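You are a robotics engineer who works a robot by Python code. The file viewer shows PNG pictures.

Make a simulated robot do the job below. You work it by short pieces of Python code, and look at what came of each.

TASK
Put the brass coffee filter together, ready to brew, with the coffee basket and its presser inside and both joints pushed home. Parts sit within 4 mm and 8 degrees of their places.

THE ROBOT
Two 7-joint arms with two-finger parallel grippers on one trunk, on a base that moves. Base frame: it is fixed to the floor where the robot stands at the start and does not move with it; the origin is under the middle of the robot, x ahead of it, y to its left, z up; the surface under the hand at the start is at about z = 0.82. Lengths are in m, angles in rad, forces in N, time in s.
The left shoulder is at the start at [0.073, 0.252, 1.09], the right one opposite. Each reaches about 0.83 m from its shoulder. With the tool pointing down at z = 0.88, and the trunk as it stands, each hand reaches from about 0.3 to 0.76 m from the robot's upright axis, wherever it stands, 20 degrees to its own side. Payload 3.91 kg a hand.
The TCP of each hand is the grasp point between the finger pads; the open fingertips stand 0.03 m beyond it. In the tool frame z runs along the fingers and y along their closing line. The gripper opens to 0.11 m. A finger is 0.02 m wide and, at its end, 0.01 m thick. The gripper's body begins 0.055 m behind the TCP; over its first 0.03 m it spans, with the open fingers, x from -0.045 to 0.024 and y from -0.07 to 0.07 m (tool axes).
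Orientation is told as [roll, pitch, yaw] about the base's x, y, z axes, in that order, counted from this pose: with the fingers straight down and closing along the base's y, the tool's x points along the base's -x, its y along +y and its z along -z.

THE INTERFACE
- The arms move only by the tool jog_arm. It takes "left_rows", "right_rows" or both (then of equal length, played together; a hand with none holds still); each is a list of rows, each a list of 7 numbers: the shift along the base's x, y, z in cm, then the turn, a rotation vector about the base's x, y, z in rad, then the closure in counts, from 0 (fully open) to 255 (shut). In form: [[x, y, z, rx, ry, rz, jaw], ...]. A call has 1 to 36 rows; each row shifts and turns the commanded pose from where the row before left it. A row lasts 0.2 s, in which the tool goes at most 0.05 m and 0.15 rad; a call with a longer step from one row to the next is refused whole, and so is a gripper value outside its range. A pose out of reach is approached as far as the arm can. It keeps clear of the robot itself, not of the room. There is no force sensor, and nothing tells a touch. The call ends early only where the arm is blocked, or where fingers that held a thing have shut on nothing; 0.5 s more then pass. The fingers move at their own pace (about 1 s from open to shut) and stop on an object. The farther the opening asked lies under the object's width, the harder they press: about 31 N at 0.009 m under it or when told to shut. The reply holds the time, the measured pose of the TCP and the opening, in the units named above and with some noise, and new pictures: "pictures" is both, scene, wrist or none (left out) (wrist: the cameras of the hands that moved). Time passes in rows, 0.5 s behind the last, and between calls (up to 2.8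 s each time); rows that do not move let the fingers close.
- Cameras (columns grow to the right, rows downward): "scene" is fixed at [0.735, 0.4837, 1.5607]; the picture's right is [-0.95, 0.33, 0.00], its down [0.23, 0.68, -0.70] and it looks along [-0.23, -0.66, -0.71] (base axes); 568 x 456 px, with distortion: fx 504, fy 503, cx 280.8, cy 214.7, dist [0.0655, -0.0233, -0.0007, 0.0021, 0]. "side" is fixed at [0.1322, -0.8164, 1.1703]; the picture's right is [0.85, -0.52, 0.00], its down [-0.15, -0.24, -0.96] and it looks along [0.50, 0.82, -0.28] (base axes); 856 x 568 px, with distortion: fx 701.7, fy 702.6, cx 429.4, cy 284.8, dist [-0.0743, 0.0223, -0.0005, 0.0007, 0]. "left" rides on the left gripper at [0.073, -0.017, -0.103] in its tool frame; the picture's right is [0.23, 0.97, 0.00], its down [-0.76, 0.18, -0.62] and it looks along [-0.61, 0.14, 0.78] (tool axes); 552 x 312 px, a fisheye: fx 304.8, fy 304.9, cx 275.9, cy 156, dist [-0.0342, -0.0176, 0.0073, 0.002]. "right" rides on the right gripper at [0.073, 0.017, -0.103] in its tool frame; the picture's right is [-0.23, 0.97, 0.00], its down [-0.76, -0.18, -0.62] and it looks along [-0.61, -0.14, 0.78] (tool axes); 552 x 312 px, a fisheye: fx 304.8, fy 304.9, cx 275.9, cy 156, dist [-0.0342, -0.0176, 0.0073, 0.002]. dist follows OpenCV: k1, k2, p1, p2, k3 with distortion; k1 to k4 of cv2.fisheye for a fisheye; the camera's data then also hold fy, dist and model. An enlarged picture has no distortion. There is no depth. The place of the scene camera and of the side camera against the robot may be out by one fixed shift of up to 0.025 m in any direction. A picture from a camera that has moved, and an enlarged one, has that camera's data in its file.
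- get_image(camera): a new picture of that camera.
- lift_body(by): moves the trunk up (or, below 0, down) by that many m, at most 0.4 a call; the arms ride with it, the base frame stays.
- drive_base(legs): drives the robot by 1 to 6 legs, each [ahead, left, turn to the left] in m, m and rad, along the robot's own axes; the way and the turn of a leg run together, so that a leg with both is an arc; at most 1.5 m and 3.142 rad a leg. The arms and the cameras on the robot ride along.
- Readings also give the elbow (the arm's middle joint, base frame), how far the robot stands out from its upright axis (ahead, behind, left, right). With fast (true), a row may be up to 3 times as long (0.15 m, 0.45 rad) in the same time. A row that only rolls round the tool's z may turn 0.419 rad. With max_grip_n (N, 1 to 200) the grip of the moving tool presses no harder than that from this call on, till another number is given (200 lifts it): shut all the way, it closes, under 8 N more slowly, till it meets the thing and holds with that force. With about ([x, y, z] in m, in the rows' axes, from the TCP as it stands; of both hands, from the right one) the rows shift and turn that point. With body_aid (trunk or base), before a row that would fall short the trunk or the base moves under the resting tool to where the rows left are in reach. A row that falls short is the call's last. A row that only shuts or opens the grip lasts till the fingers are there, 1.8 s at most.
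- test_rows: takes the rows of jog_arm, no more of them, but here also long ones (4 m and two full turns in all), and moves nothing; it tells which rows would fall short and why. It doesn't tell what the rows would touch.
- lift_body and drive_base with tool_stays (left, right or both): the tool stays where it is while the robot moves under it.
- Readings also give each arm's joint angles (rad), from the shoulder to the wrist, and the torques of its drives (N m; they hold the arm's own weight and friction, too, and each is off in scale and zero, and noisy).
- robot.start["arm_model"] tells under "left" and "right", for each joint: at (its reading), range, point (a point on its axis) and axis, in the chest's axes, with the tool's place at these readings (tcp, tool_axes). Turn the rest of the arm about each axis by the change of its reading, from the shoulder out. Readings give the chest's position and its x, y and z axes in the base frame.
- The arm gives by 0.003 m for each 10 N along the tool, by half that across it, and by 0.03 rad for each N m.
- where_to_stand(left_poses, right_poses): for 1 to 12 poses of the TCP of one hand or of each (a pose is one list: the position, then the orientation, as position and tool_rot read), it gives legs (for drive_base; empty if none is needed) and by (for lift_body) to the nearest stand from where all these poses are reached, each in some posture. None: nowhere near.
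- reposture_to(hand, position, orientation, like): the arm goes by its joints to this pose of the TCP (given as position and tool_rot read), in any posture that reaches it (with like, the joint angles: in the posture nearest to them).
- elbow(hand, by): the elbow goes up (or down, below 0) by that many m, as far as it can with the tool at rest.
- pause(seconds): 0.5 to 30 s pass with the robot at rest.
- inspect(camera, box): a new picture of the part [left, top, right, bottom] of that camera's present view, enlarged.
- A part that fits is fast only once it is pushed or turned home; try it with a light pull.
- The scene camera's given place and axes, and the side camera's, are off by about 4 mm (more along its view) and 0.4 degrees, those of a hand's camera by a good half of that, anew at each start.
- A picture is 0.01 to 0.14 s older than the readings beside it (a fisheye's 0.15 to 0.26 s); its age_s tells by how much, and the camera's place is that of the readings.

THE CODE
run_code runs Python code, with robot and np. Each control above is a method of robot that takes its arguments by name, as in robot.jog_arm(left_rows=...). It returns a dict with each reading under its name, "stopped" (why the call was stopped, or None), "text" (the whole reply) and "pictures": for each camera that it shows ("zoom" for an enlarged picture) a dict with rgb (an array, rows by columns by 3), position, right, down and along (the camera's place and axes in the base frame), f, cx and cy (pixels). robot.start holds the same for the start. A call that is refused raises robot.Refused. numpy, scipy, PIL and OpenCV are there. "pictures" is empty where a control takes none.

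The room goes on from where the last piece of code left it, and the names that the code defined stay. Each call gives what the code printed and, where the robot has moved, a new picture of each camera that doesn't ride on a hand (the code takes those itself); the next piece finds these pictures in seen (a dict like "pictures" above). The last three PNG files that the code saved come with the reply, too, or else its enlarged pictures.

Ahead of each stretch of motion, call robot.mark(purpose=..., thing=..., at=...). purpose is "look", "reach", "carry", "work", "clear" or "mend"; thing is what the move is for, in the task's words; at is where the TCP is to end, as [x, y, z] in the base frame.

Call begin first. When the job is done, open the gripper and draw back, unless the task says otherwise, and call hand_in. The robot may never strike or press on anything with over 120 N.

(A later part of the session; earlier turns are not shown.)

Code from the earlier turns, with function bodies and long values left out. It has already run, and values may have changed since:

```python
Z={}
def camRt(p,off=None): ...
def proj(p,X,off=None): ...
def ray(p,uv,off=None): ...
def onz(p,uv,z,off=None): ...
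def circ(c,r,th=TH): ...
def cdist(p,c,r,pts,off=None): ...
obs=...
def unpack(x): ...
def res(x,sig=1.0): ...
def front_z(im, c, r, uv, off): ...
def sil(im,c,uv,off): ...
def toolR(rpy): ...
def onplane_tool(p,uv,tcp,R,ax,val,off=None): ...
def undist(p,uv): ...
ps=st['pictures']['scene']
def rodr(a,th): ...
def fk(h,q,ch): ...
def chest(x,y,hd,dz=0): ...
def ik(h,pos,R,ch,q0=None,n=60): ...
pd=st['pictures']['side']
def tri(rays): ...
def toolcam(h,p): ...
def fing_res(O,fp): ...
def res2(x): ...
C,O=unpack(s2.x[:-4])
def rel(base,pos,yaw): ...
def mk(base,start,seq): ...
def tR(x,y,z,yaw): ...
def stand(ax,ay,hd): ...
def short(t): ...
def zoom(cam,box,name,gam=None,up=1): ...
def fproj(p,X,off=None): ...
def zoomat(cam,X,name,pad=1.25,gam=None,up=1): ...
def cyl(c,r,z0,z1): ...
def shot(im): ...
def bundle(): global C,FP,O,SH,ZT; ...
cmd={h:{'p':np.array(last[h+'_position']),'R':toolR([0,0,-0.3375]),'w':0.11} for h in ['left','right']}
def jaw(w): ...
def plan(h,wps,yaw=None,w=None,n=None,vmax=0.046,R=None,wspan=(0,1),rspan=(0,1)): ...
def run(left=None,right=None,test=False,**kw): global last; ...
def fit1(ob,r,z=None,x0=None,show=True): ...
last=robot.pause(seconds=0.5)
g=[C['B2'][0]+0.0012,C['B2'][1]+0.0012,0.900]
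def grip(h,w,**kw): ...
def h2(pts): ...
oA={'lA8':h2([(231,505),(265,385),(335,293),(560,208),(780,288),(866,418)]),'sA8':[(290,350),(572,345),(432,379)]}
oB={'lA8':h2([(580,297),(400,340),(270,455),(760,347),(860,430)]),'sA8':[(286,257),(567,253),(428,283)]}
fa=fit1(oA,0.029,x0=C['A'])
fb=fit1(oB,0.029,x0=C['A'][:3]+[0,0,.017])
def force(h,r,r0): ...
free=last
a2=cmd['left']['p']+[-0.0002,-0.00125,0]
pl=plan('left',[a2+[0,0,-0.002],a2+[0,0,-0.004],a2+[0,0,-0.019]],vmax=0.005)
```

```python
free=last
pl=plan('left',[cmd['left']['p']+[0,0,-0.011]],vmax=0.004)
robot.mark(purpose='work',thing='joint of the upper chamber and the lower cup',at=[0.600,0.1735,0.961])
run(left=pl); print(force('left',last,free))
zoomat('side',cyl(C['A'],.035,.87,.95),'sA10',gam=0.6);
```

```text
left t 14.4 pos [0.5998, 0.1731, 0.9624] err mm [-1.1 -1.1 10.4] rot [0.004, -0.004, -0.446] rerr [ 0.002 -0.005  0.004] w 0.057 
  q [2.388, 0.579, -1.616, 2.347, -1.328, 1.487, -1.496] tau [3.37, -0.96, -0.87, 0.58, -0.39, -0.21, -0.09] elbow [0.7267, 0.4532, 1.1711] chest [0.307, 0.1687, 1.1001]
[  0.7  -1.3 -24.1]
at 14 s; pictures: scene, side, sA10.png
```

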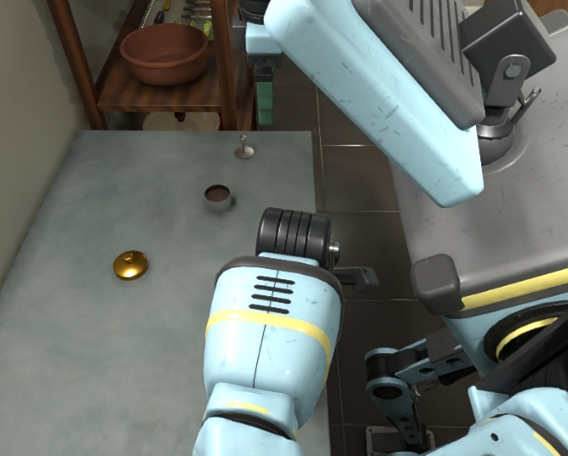

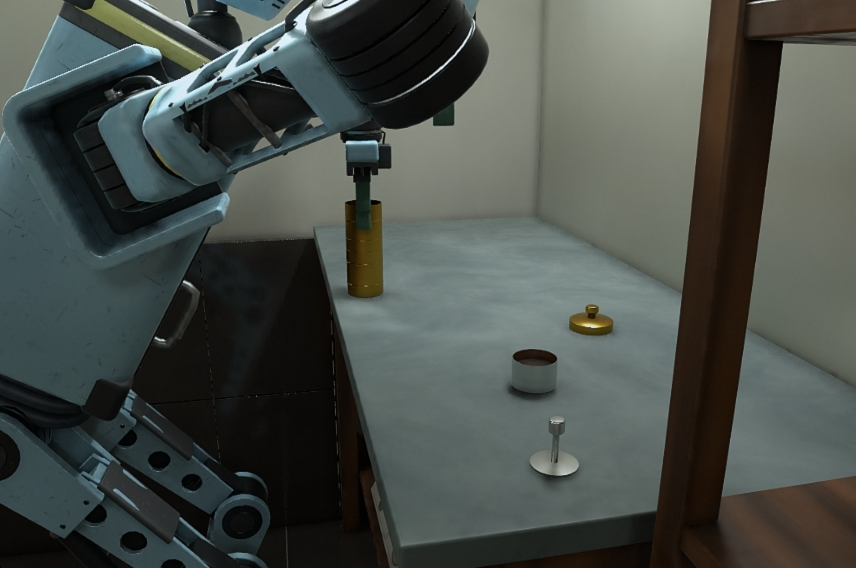

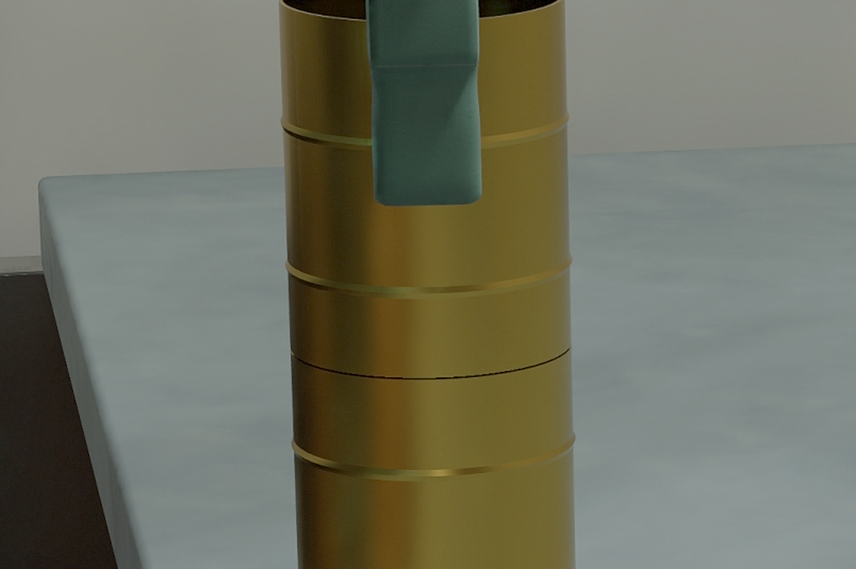

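```python
pl=plan('left',[cmd['left']['p']+[0,0,0.0168]],vmax=0.008)
robot.mark(purpose='work',thing='joint of the upper chamber and the lower cup (light pull)',at=[0.600,0.1735,0.9686])
run(left=pl); print(force('left',last,free))
zoomat('side',cyl(C['A'],.035,.82,.91),'sA11',gam=0.6);
```

```text
left t 15.7 pos [0.6013, 0.1739, 0.9675] err mm [ 0.4 -0.3 -1.3] rot [0.004, 0.0, -0.448] rerr [ 0.004 -0.002  0.002] w 0.0565 
  q [2.393, 0.578, -1.602, 2.34, -1.307, 1.497, -1.501] tau [9.33, 0.54, 7.16, -1.44, 0.07, 0.11, -0.02] elbow [0.7302, 0.4529, 1.1726] chest [0.3077, 0.1681, 1.0997]
[-0.7  0.9  4.3]
at 16 s; pictures: scene, side, sA11.png
```

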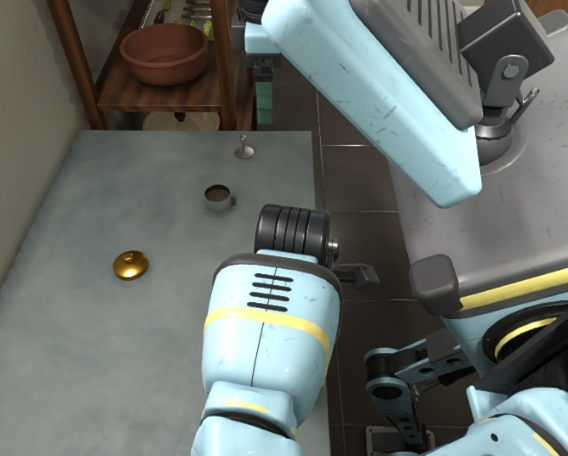

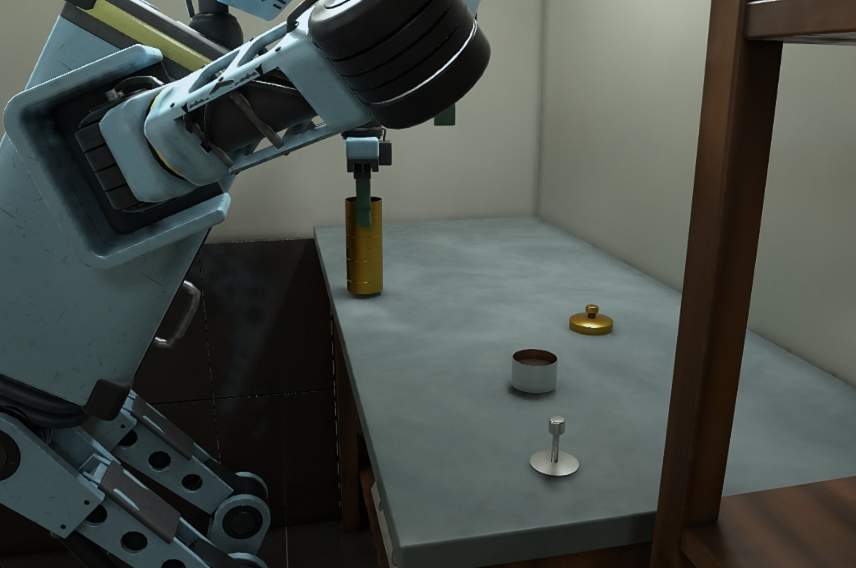

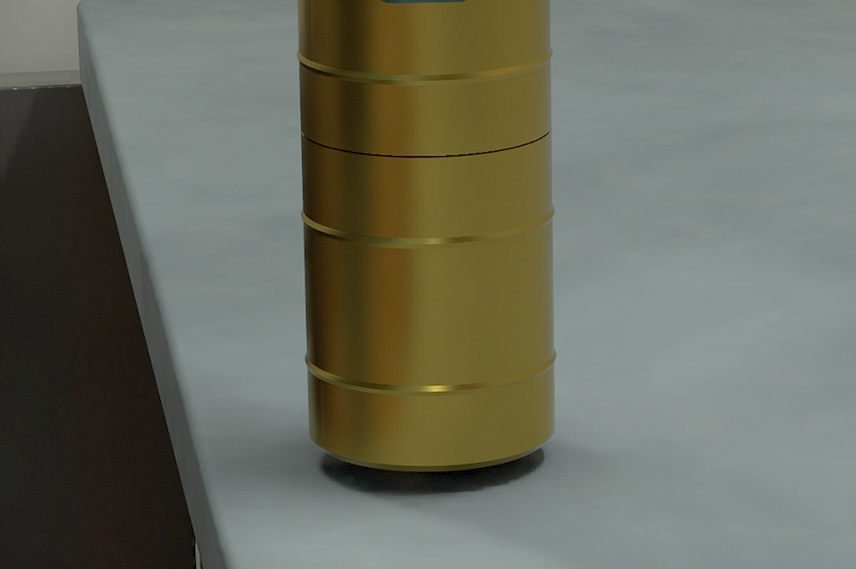

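```python
print('floor/wall',onz(pd,undist(pd,[(70,250),(312,238)]),0,O[0]),'table end',onz(pd,undist(pd,[(315,228),(538,217)]),0.8206,O[0]))
ch=(np.array(last['chest position']),np.array(last['chest axes']).T)
cs=camRt(ps,O[1])[1]
def segd(a,b,c,d):
    u=np.linspace(0,1,40)[:,None]; return np.linalg.norm((a+(b-a)*u)[:,None]-(c+(d-c)*u)[None],axis=2).min()
for pk in [(0.70,0.42,1.02),(0.68,0.45,1.02),(0.70,0.48,1.02),(0.72,0.40,1.0),(0.7,0.4,0.97)]:
    q,e,mg,el=ik('left',np.array(pk),toolR([0,0,0]),ch,last['left_joint angles']); p,R,P,Ax=fk('left',q,ch)
    print(pk,round(e,3),round(mg,2),el.round(2),[round(segd(cs,np.array([.6,.174,1.0]),a_,b_),3) for a_,b_ in [(P[1],P[3]),(P[3],P[5]),(P[5],p)]])
print(last['right_position'],last['right_tool_rot'],cmd['right']['p'])
```

```text
floor/wall [[0.4298 4.59   0.    ]
 [2.0484 4.0186 0.    ]] table end [[0.7293 0.6952 0.8206]
 [1.2562 0.5257 0.8206]]
(0.7, 0.42, 1.02) 0.0 0.17 [0.58 0.69 1.12] [np.float64(0.271), np.float64(0.116), np.float64(0.116)]
(0.68, 0.45, 1.02) 0.0 0.11 [0.54 0.71 1.1 ] [np.float64(0.271), np.float64(0.136), np.float64(0.136)]
(0.7, 0.48, 1.02) 0.0 0.1 [0.53 0.71 1.1 ] [np.float64(0.271), np.float64(0.164), np.float64(0.164)]
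(0.72, 0.4, 1.0) 0.0 0.24 [0.6  0.67 1.12] [np.float64(0.271), np.float64(0.12), np.float64(0.12)]
(0.7, 0.4, 0.97) 0.0 0.16 [0.58 0.68 1.11] [np.float64(0.271), np.float64(0.126), np.float64(0.126)]
[0.5254, -0.151, 1.1401] [0.002, -0.003, -0.337] [ 0.5251 -0.1512  1.1399]
at 16 s; pictures: none, as the robot has not moved
```

```python
pl=plan('left',[cmd['left']['p']+[0,0,-0.0065]],vmax=0.004)
robot.mark(purpose='carry',thing='brass coffee filter (cup and upper chamber)',at=[0.600,0.1735,0.9624])
run(left=pl); print(force('left',last,free))
park=[0.72,0.43,1.03]
robot.mark(purpose='clear',thing='upper chamber of the brass coffee filter',at=park)
grip('left',0.08)
p0=cmd['left']['p']
pl=plan('left',[p0+[0,0,0.045],p0+[0.002,0,0.072],p0+[0.04,0.05,0.072],park],yaw=-0.15,rspan=(0.25,1))
k=[C['K'][0],C['K'][1],0.900]
pr=plan('right',[[k[0]-0.005,k[1]+0.005,0.99],k],yaw=-0.3,w=0.0134,n=len(pl[0]),wspan=(0,0.8))
print(np.cumsum(np.array(pl[0])[:,:3],0)/100+p0)
if run(left=pl,right=pr,test=True):
    robot.mark(purpose='reach',thing='coffee basket',at=[float(v) for v in k])
    run(left=pl,right=pr)
    zoomat('right',cyl(C['K'],.03,.84,.87),'rK12',gam=0.7)
    zoomat('side',cyl(C['K'],.03,.83,.89),'sK12',gam=0.6)
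    zoomat('scene',cyl(C['A'],.03,.93,.97),'cT12',gam=0.7)
```

```text
left t 16.3 pos [0.6002, 0.1724, 0.963] err mm [-0.7 -1.8  0.7] rot [0.004, -0.002, -0.448] rerr [ 0.003 -0.004  0.002] w 0.0565 
  q [2.382, 0.576, -1.609, 2.346, -1.323, 1.494, -1.497] tau [7.96, 0.23, 5.83, -1.01, -0.31, -0.07, 0.0] elbow [0.7297, 0.4524, 1.168] chest [0.3076, 0.1681, 1.0998]
[ 0.2 -0.7 -2. ]
left t 16.9 pos [0.6006, 0.1735, 0.9612] err mm [-0.3 -0.7 -1.1] rot [0.004, -0.002, -0.448] rerr [ 0.003 -0.004  0.002] w 0.0798 
  q [2.382, 0.578, -1.611, 2.347, -1.328, 1.492, -1.496] tau [8.21, -0.12, 6.21, -1.3, -0.04, 0.08, -0.07] elbow [0.7268, 0.451, 1.1676] chest [0.3076, 0.1681, 1.0997]
[[0.6009 0.1742 0.9752]
 [0.6013 0.1742 1.0064]
 [0.618  0.1941 1.0341]
 [0.6404 0.2341 1.0339]
 [0.6588 0.2762 1.0331]
 [0.6763 0.3187 1.0323]
 [0.6933 0.3614 1.0314]
 [0.7078 0.3986 1.0307]
 [0.7167 0.4214 1.0302]
 [0.72   0.43   1.03  ]]
10 rows every row is in reach
left t 19.3 pos [0.7208, 0.4287, 1.0299] err mm [ 0.8 -1.3 -0.1] rot [-0.004, -0.002, -0.152] rerr [-0.004 -0.001 -0.002] w 0.0798 
  q [2.445, 1.438, -1.48, 2.218, -1.264, 1.878, -2.124] tau [5.09, -3.66, 6.32, -1.04, -0.07, 0.14, 0.01] elbow [0.5801, 0.6848, 1.1168] chest [0.3082, 0.1677, 1.1007]
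right t 19.3 pos [0.6069, -0.2426, 0.8986] err mm [ 1.  -0.2 -1.4] rot [0.0, 0.004, -0.301] rerr [ 0.001  0.004 -0.001] w 0.0134 
  q [2.115, 1.025, -1.592, 1.976, -1.566, 1.56, -2.229] tau [11.8, -0.37, 10.15, 0.32, 0.04, -0.02, 0.11] elbow [0.3385, -0.395, 1.0933] chest [0.3082, 0.1677, 1.1007]
at 19 s; pictures: scene, side, rK12.png, sK12.png, cT12.png
```

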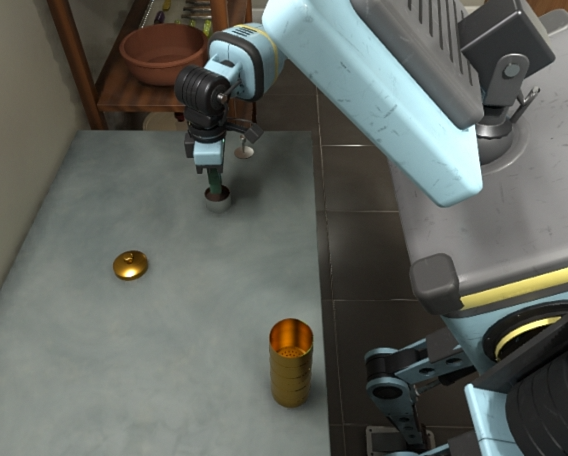

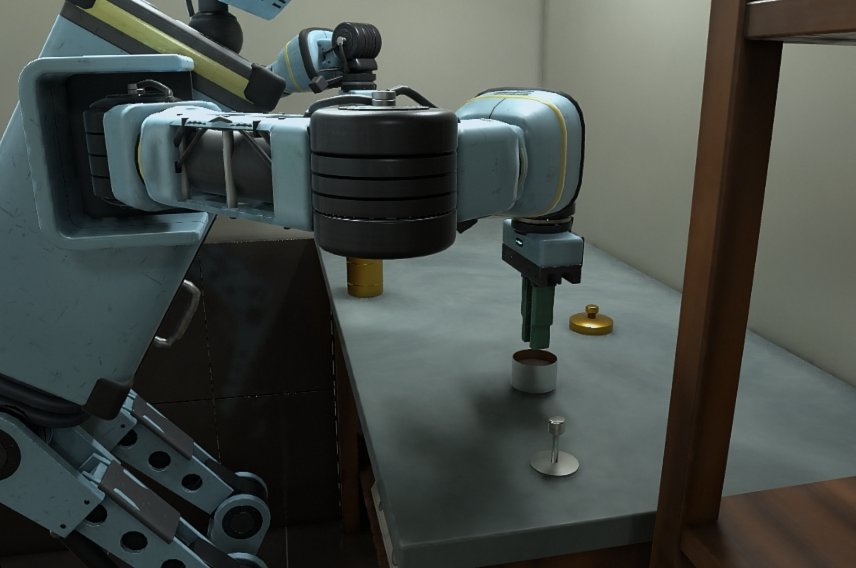

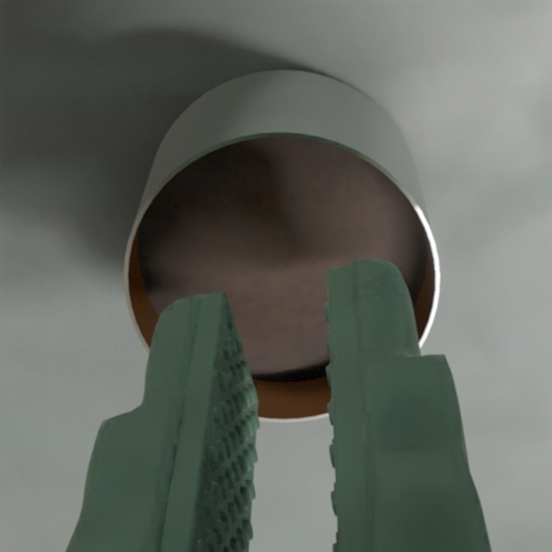

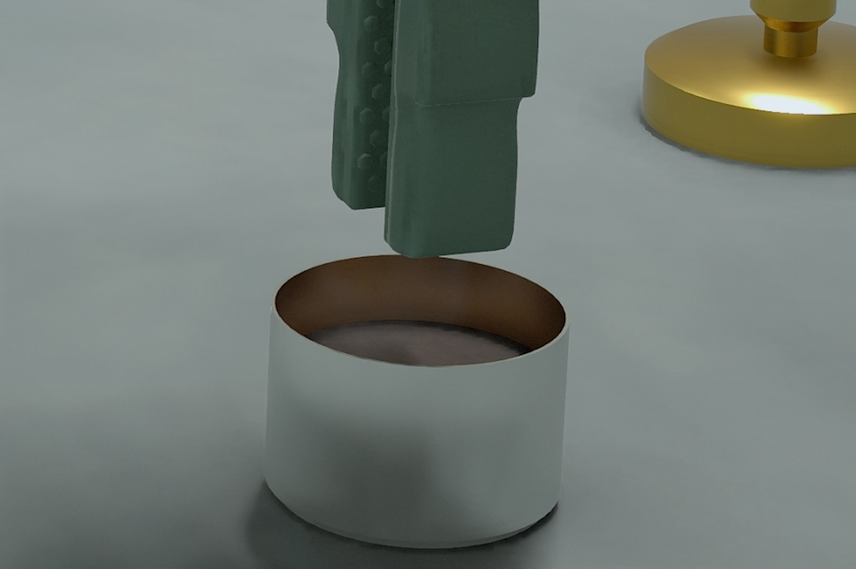

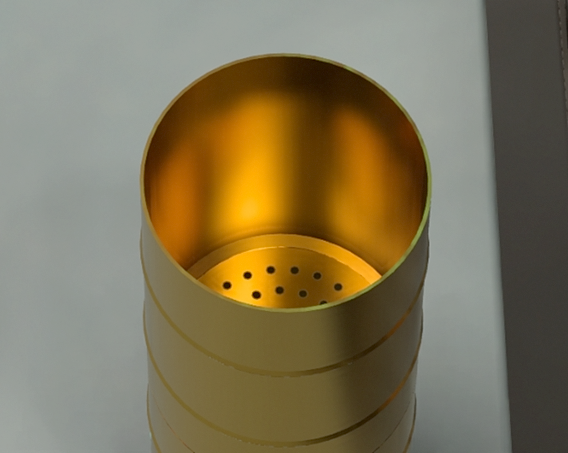

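```python
obs['K']['rK12']=[(123,268),(441,275),(285,132),(292,421)]
obs['K']['sK12']=[(271,301),(569,320),(405,254),(440,368)]
fit1({k_:obs['K'][k_] for k_ in ['rK12','sK12']},0.0255,x0=C['K'])
bundle()
tp=np.array(last['right_position']);Rt=toolR(last['right_tool_rot'])
print(onplane_tool(Z['sK12'],[(405,257),(510,246),(460,253),(415,106),(534,96)],tp,Rt,1,-0.0162,O[0])*1000)
print(onplane_tool(Z['rK12'],[(224,293),(328,269),(152,345),(142,405),(102,421),(412,305),(420,356),(444,355)],tp,Rt,0,0.0095,O[3])*1000)
print(Rt.T@(C['K'][:3]-tp))
T=fit1({'cT12':[(140,180),(432,185),(286,53),(286,312)]},0.029,0.9686)
```

```text
['rK12', 'sK12'] [ 0.6058 -0.2419  0.8542] res [ 0.7  0.8  0.7 -2.  -1.2  1.4  1.  -0.4]
A [0.6005 0.1739 0.8962 0.029 ] [0.6362 0.4062 1.198  0.0595]
B [ 0.8726 -0.0066  0.9054  0.029 ] [0.7035 0.3477 1.1751 0.0587]
K [ 0.6056 -0.2424  0.8545  0.0255] [0.5989 0.4009 1.1888 0.0495]
P [ 0.5101 -0.387   0.8231  0.0221] [0.6449 0.5646 1.2263 0.0639]
L [ 0.7953 -0.138   0.8323  0.0302] [0.6741 0.3694 1.2    0.0533]
B2 [0.8681 0.0832 0.9056 0.029 ] [0.7034 0.35   1.1717 0.0886]
[[-0.0156  0.0106  0.0073  0.0026 -0.0016 -0.0012]
 [ 0.013   0.0099  0.0053  0.0073  0.0004 -0.0013]
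 [ 0.0015 -0.0016  0.0057  0.0043  0.0047 -0.0036]
 [ 0.0012  0.0003 -0.002   0.0018 -0.0044  0.0034]] [0.0097 0.001  0.0297 0.8204] 49.578440387293234
[[-0.      0.      0.0006  0.001   0.     -0.0009]
 [-0.0003 -0.0005  0.     -0.0013  0.0005 -0.0002]
 [ 0.0011  0.0006 -0.0004  0.0009 -0.0012 -0.    ]
 [-0.0002 -0.0006  0.0004 -0.0005  0.0007  0.0006]
 [ 0.      0.      0.0002 -0.0003 -0.0002 -0.0007]
 [-0.0004  0.0004 -0.0006  0.0006  0.0005  0.0003]
 [-0.0004  0.0003 -0.0002  0.0008  0.0006  0.0001]]
[[ 11.2806 -16.2     27.4419]
 [ -7.7098 -16.2     27.2673]
 [  1.3441 -16.2     27.6706]
 [ 10.7984 -16.2      0.5477]
 [-10.5561 -16.2      0.6162]]
[[  9.5     -6.3138  30.7918]
 [  9.5      9.3131  31.5203]
 [  9.5    -16.0461  19.3706]
 [  9.5    -15.5772   3.9761]
 [  9.5    -20.6398   2.0086]
 [  9.5     20.249   15.7946]
 [  9.5     20.067    2.7125]
 [  9.5     22.9119   1.8728]]
[ 0.0011 -0.0002  0.0441]
['cT12'] [0.6006 0.1739] res [ 0.   0.  -0.2 -0.2]
at 19 s; pictures: none, as the robot has not moved
```

```python
k2=cmd['right']['p']+[-0.001,0.0,-0.0226]
rows,c=plan('right',[k2],vmax=0.012)
rows+= [[0]*6+[jaw(0.0134)],[0]*6+[jaw(0.021)],[0]*6+[jaw(0.030)]]; c['w']=0.030
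robot.mark(purpose='reach',thing='coffee basket',at=[float(v) for v in k2])
free=last
run(right=(rows,c)); print(force('right',last,free))
zoomat('right',cyl(C['K'],.03,.84,.87),'rK13',gam=0.7)
zoomat('side',cyl(C['K'],.03,.83,.89),'sK13',gam=0.6);
```

```text
right t 25.6 pos [0.605, -0.2424, 0.8765] err mm [ 0.1 -0.  -0.9] rot [0.0, 0.004, -0.301] rerr [ 0.001  0.004 -0.001] w 0.0255 
  q [2.086, 1.025, -1.63, 1.976, -1.602, 1.51, -2.229] tau [11.68, 0.16, 9.81, 0.16, 0.06, -0.03, 0.08] elbow [0.3376, -0.3938, 1.0879] chest [0.3073, 0.1681, 1.102]
[-0.2 -0.4 -0.5]
at 26 s; pictures: scene, side, rK13.png, sK13.png
```

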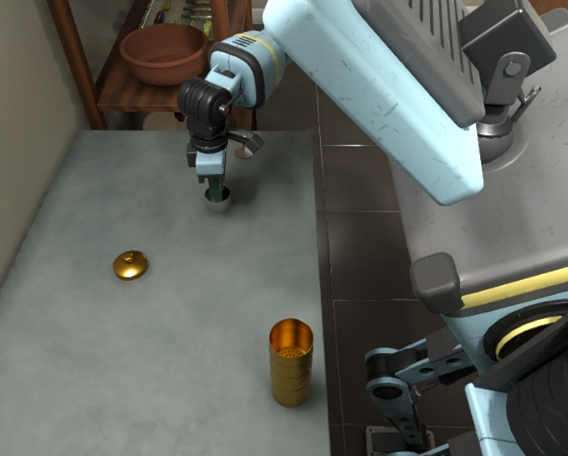

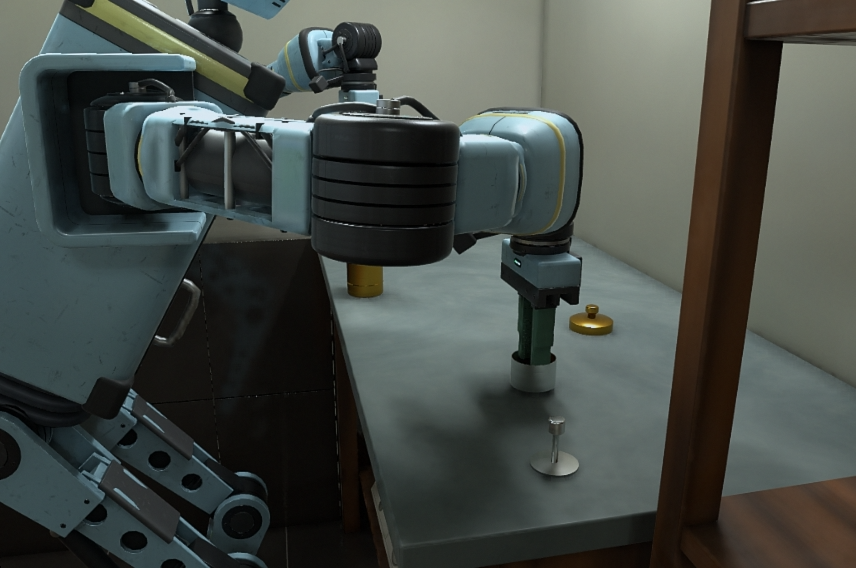

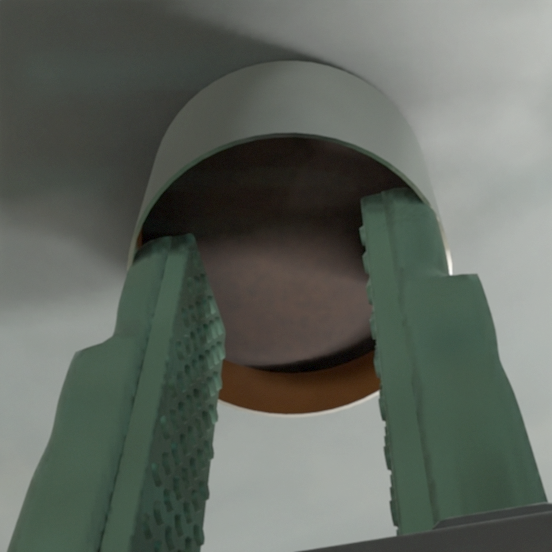

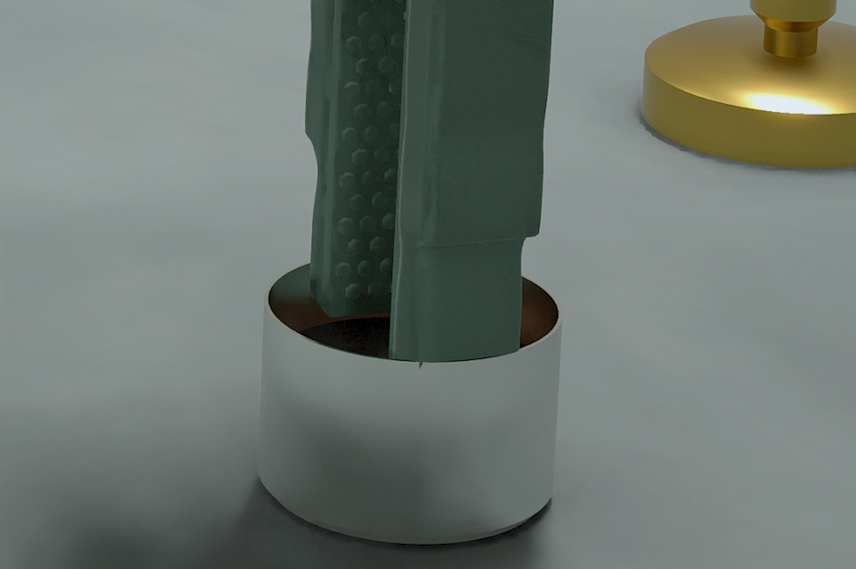

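```python
robot.mark(purpose='carry',thing='coffee basket',at=[0.6005,0.174,0.974])
run(right=plan('right',[cmd['right']['p']+[0,0,0.016]],vmax=0.012))
zoomat('right',cyl(C['K'],.03,.855,.885),'rK14',gam=0.7)
zoomat('side',cyl(C['K'],.03,.83,.89),'sK14',gam=0.6);
```

```text
right t 26.5 pos [0.6048, -0.2424, 0.8937] err mm [-0.1 -0.   0.3] rot [0.0, 0.004, -0.301] rerr [ 0.001  0.004 -0.001] w 0.0258 
  q [2.11, 1.028, -1.609, 1.979, -1.574, 1.543, -2.227] tau [11.86, -0.69, 10.15, 0.03, 0.08, 0.01, 0.07] elbow [0.3381, -0.3931, 1.0937] chest [0.3073, 0.1681, 1.102]
at 26 s; pictures: scene, side, rK14.png, sK14.png
```

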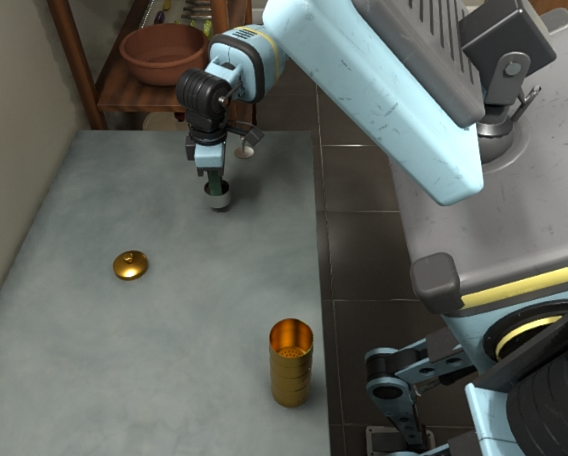

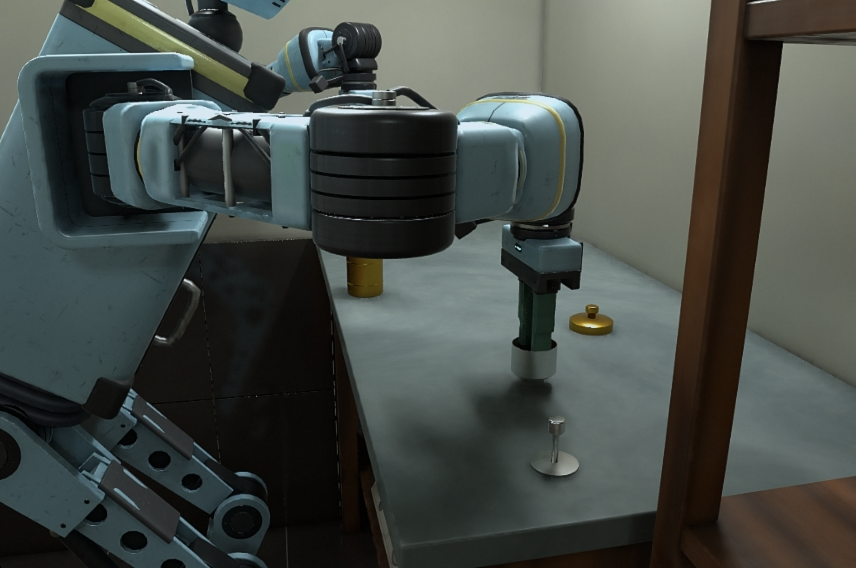

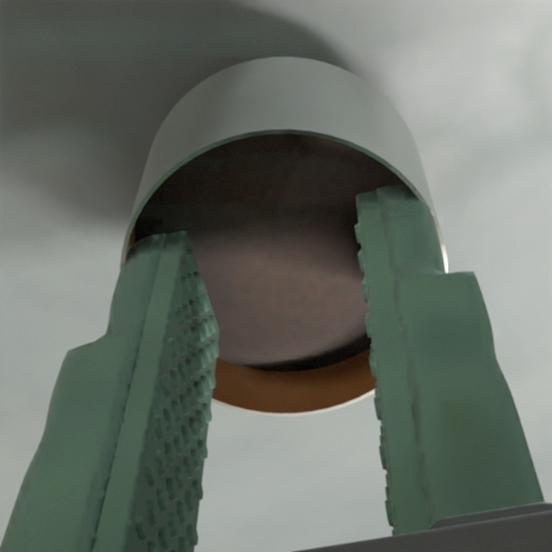

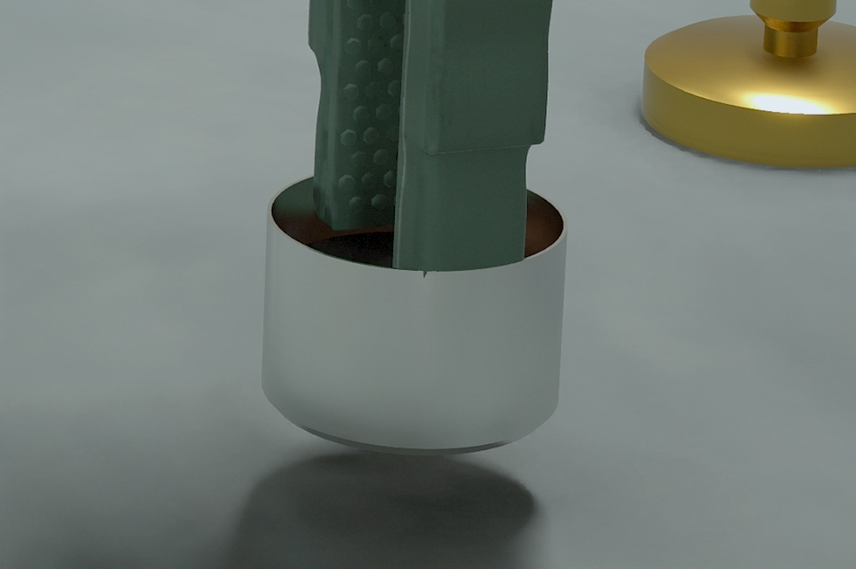

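```python
p0=cmd['right']['p']; t_=[T[0],T[1],1.032]
pr=plan('right',[p0+[0,0.01,0.09],[0.605,0.03,1.056],[T[0],T[1],1.056],t_],yaw=0.2,vmax=0.04,rspan=(0.05,0.9))
print(np.cumsum(np.array(pr[0])[:,:3],0)/100+p0)
if run(right=pr,test=True):
    run(right=pr)
    zoomat('right',cyl(T,.032,.96,1.01),'rT15',gam=0.7)
    zoomat('side',cyl(T,.035,.95,1.03),'sT15',gam=0.6)
    zoomat('scene',cyl(T,.035,.95,1.01),'cT15',gam=0.7)
```

```text
[[ 0.6049 -0.2407  0.9042]
 [ 0.6049 -0.2325  0.9294]
 [ 0.6049 -0.2107  0.9616]
 [ 0.6049 -0.1805  0.9863]
 [ 0.6049 -0.1459  1.0043]
 [ 0.6049 -0.1091  1.0174]
 [ 0.6049 -0.0714  1.0277]
 [ 0.6048 -0.0334  1.0369]
 [ 0.6045  0.0048  1.045 ]
 [ 0.6041  0.0434  1.0514]
 [ 0.6034  0.0822  1.0554]
 [ 0.6022  0.1213  1.0555]
 [ 0.6012  0.1546  1.0504]
 [ 0.6007  0.1718  1.0394]
 [ 0.6006  0.1739  1.032 ]]
15 rows every row is in reach
right t 29.9 pos [0.5992, 0.1732, 1.0313] err mm [-1.4 -0.7 -0.7] rot [0.002, -0.001, 0.198] rerr [ 0.002 -0.001 -0.002] w 0.0258 
  q [2.431, -0.061, -1.443, 1.758, -1.23, 1.607, -1.831] tau [11.45, 3.13, 9.68, -1.6, 0.0, -0.16, 0.11] elbow [0.5502, -0.13, 1.1974] chest [0.309, 0.1676, 1.1001]
at 30 s; pictures: scene, side, rT15.png, sT15.png, cT15.png
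```

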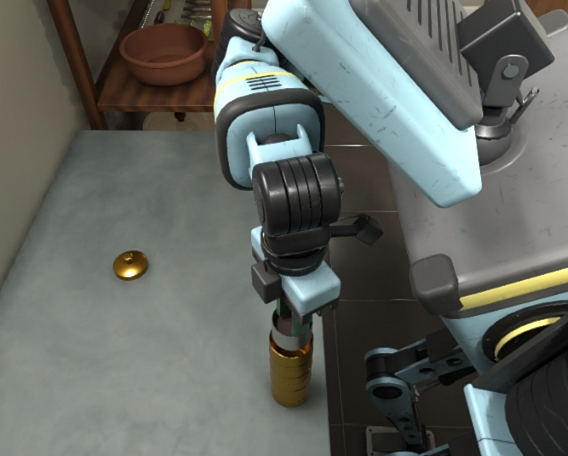

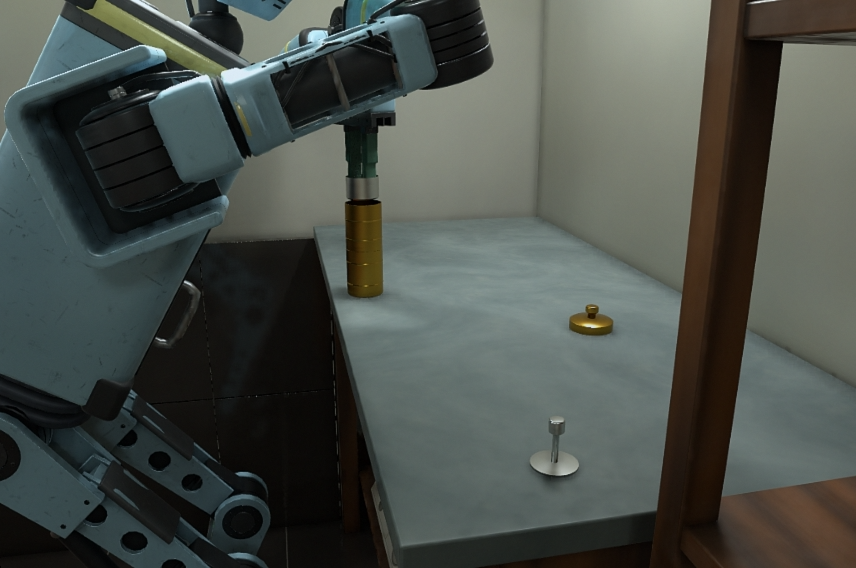

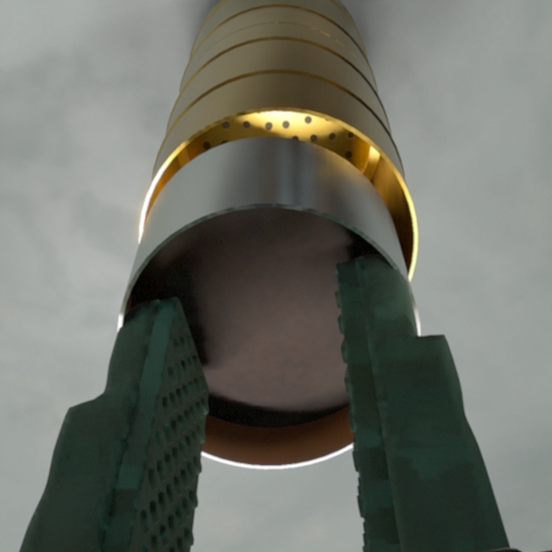

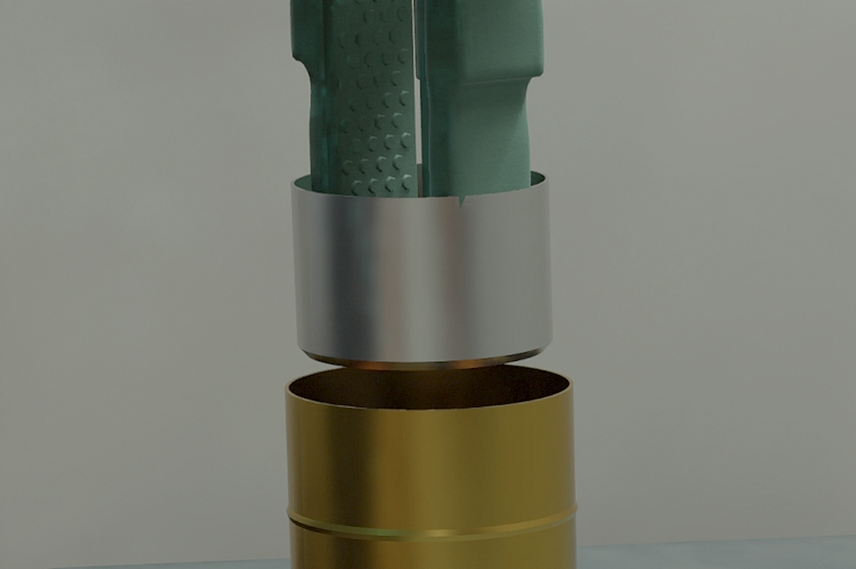

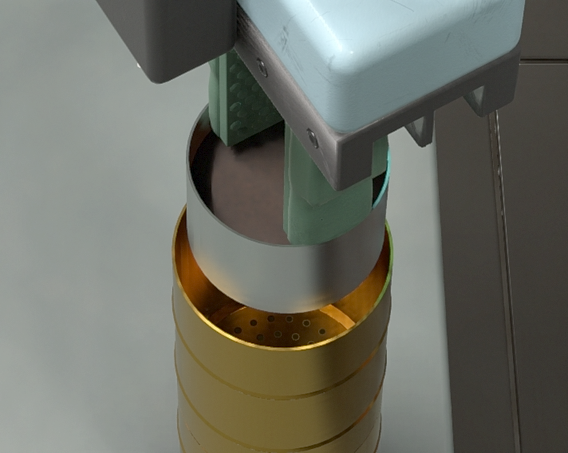

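```python
oT={'rT15':[(138,238),(419,238),(282,108),(170,153),(390,158)],'sT15':[(285,388),(574,383),(430,410)],'cT15':[(171,248),(393,252),(285,350)]}
oK={'rT15':[(117,326),(421,332),(272,205),(272,469)],'sT15':[(292,183),(550,177),(420,198)],'cT15':[(186,160),(390,165),(287,247)]}
for S in (['sT15','cT15'],['rT15','sT15'],['rT15','sT15','cT15']):
    ft=fit1({k_:oT[k_] for k_ in S},0.029,x0=[.6,.174,.968]); fk_=fit1({k_:oK[k_] for k_ in S},0.0255,x0=[.6,.174,1.01]); print((fk_-ft)*1000)
print([sil('sT15',ft,q,O[0]) for q in [(297,60),(541,75),(298,345),(552,340),(286,395),(574,390)]])
```

```text
['sT15', 'cT15'] [0.6007 0.174  0.9691] res [ 0.5 -0.9  0.1  1.  -0.8 -0.2]
['sT15', 'cT15'] [0.5993 0.1726 1.0104] res [ 0.7  0.3  0.   0.4 -0.2 -0. ]
[-1.3575 -1.3902 41.2805]
['rT15', 'sT15'] [0.6004 0.1743 0.969 ] res [-0.1  0.9 -0.5  1.7  1.3 -1.2  0.8 -0.2]
['rT15', 'sT15'] [0.5992 0.1727 1.0105] res [1.  1.1 0.  0.3 0.3 0.6 0.5]
[-1.2374 -1.6408 41.4667]
['rT15', 'sT15', 'cT15'] [0.6005 0.1743 0.969 ] res [-0.4  1.3  0.1  1.8  1.9 -0.6  0.2 -0.1  1.8 -1.6 -0.9]
['rT15', 'sT15', 'cT15'] [0.5993 0.1727 1.0104] res [ 1.   1.2  0.3  0.2  0.5  0.4  0.3  0.6 -0.4  0. ]
[-1.268  -1.582  41.4039]
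[array([-0.0242,  1.0342]), array([0.0237, 1.0307]), array([-0.026 ,  0.9776]), array([0.0248, 0.9778]), array([-0.0287,  0.9676]), array([0.029 , 0.9676])]
at 30 s; pictures: none, as the robot has not moved
```

```python
T=np.array([0.6006,0.1741,0.969]); free=last
a2=cmd['right']['p']+[0.00145,0.00145,0]
run(right=plan('right',[a2+[0,0,-0.001],a2+[0,0,-0.004],a2+[0,0,-0.0575]],vmax=0.011)); print(force('right',last,free))
zoomat('right',cyl(T,.032,.94,.97),'rT16',gam=0.7)
zoomat('side',cyl(T,.035,.93,1.01),'sT16',gam=0.6);
```

```text
right t 31.9 pos [0.6019, 0.1764, 0.9742] err mm [-0.2  1.1 -0.3] rot [0.002, 0.001, 0.198] rerr [ 0.002  0.001 -0.002] w 0.0258 
  q [2.344, -0.073, -1.538, 1.794, -1.333, 1.531, -1.808] tau [11.86, 2.36, 10.18, -1.02, -0.14, -0.2, 0.13] elbow [0.5588, -0.1295, 1.1696] chest [0.309, 0.1676, 1.1001]
[-0.2  0.7  0.8]
at 32 s; pictures: scene, side, rT16.png, sT16.png
```

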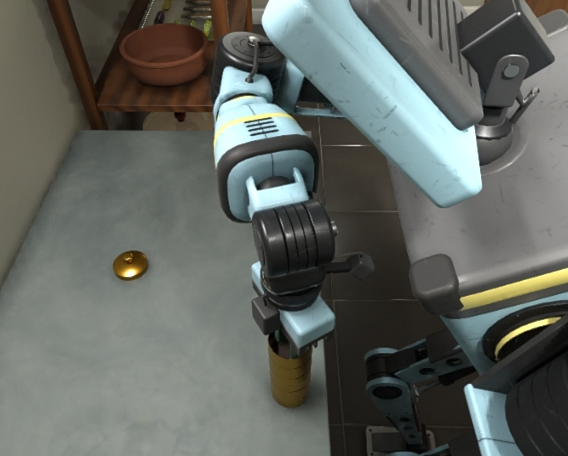

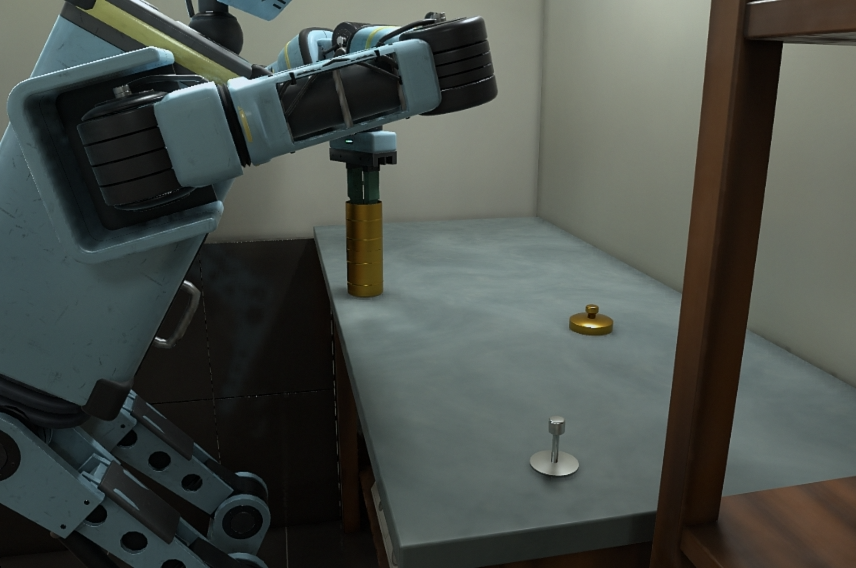

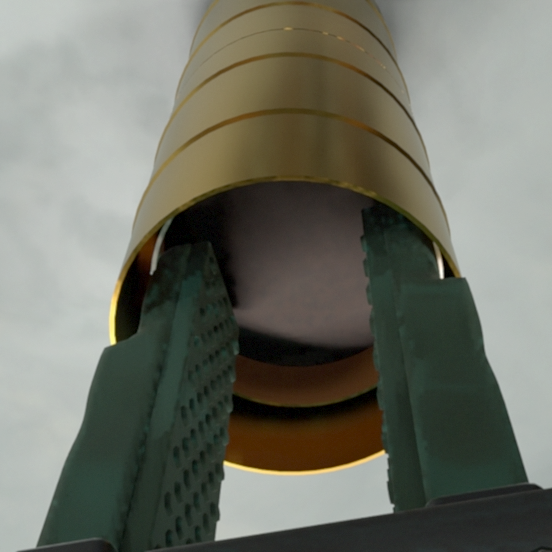

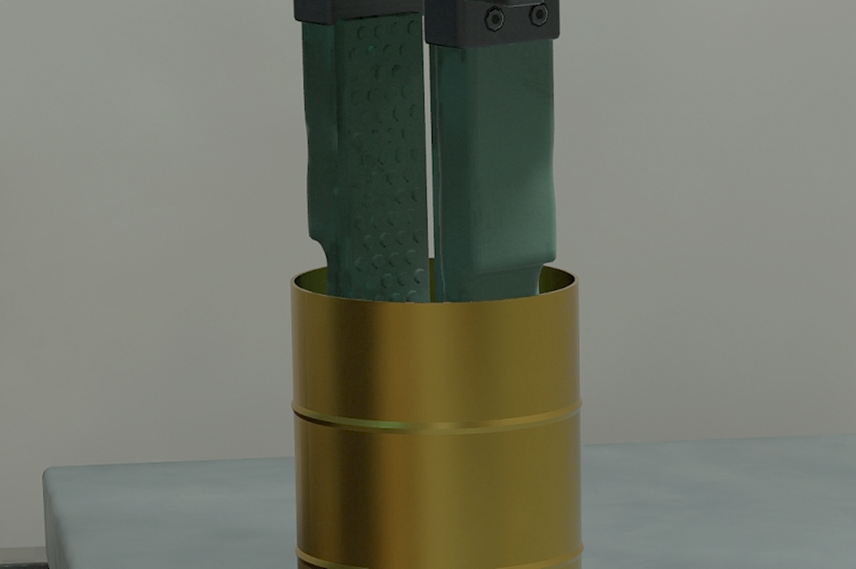

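```python
robot.mark(purpose='clear',thing='coffee basket',at=[0.6015,0.175,1.02])
grip('right',0.019)
zoomat('right',cyl(T,.032,.94,.97),'rT17',gam=0.6)
zoomat('scene',cyl(T,.035,.93,1.0),'cT17',gam=0.6);
```

```text
right t 32.5 pos [0.602, 0.1765, 0.9742] err mm [-0.1  1.2 -0.3] rot [0.002, 0.001, 0.198] rerr [ 0.002  0.001 -0.002] w 0.0185 
  q [2.344, -0.073, -1.538, 1.794, -1.333, 1.531, -1.808] tau [12.0, 1.83, 10.08, -1.4, 0.06, -0.07, 0.06] elbow [0.5588, -0.1295, 1.1696] chest [0.3091, 0.1677, 1.1001]
at 33 s; pictures: scene, side, rT17.png, cT17.png
```

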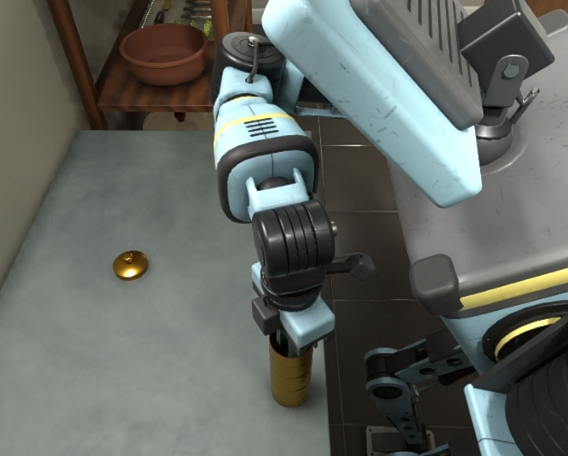

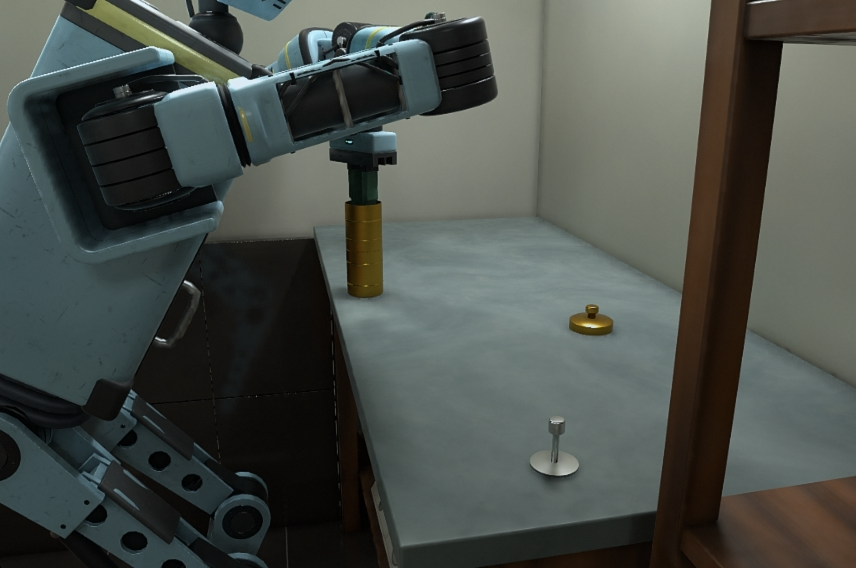

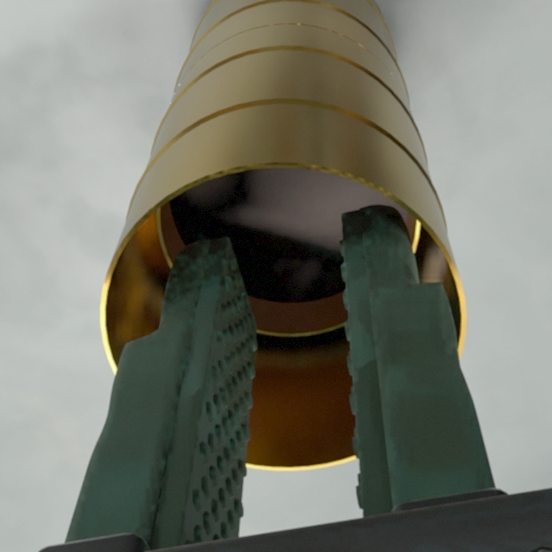

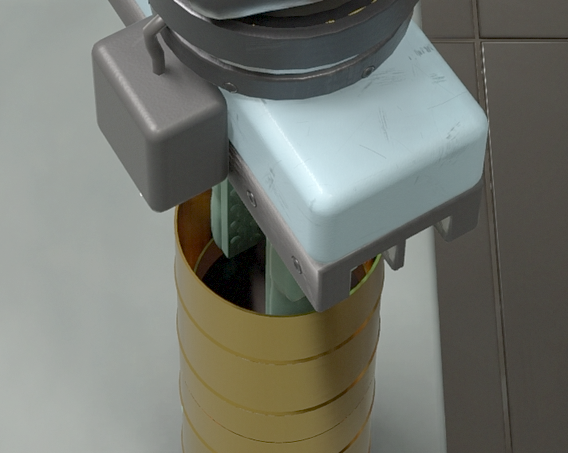

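```python
p0=cmd['right']['p']; g=[C['P'][0],C['P'][1],0.882]
pr=plan('right',[p0+[0,0,0.035],p0+[0,-0.002,0.062],p0+[0,-0.08,0.062],[g[0]+0.03,g[1]+0.08,0.99],[g[0],g[1],0.95],[g[0],g[1],0.91],g],yaw=-0.45,w=0.04,wspan=(0.3,0.7),rspan=(0.1,0.85))
print(np.c_[np.cumsum(np.array(pr[0])[:,:3],0)/100+p0,np.array(pr[0])[:,6]])
if run(right=pr,test=True):
    robot.mark(purpose='reach',thing='presser',at=[float(v) for v in g])
    run(right=pr)
    zoomat('right',cyl(C['P'],.03,.82,.87),'rP18',gam=0.7)
    zoomat('side',cyl(C['P'],.03,.82,.89),'sP18',gam=0.6)
    zoomat('scene',cyl(T,.03,.93,.97),'cT18',gam=0.6)
```

```text
[[  0.6021   0.1753   0.987  211.    ]
 [  0.6021   0.1747   1.0175 211.    ]
 [  0.6021   0.1404   1.0364 211.    ]
 [  0.5992   0.0959   1.0344 211.    ]
 [  0.5939   0.0516   1.0304 211.    ]
 [  0.5879   0.0075   1.0259 207.    ]
 [  0.5816  -0.0366   1.0211 200.    ]
 [  0.575   -0.0806   1.0161 193.    ]
 [  0.5682  -0.1246   1.0111 187.    ]
 [  0.5612  -0.1684   1.0056 180.    ]
 [  0.5539  -0.2122   0.9996 173.    ]
 [  0.5461  -0.2557   0.9927 166.    ]
 [  0.5376  -0.2989   0.9845 162.    ]
 [  0.5272  -0.3408   0.9728 162.    ]
 [  0.5139  -0.3768   0.9502 162.    ]
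 [  0.5101  -0.387    0.9148 162.    ]
 [  0.5101  -0.387    0.891  162.    ]
 [  0.5101  -0.387    0.882  162.    ]]
18 rows every row is in reach
right t 36.5 pos [0.5092, -0.3859, 0.8812] err mm [-0.9  1.1 -0.8] rot [0.0, -0.003, -0.452] rerr [-0.001 -0.003 -0.002] w 0.0396 
  q [2.075, 1.44, -1.599, 1.944, -1.595, 1.518, -2.524] tau [7.72, 1.06, 9.97, 0.39, -0.07, -0.1, 0.1] elbow [0.202, -0.4066, 1.089] chest [0.3074, 0.1689, 1.0994]
at 36 s; pictures: scene, side, rP18.png, sP18.png, cT18.png
```

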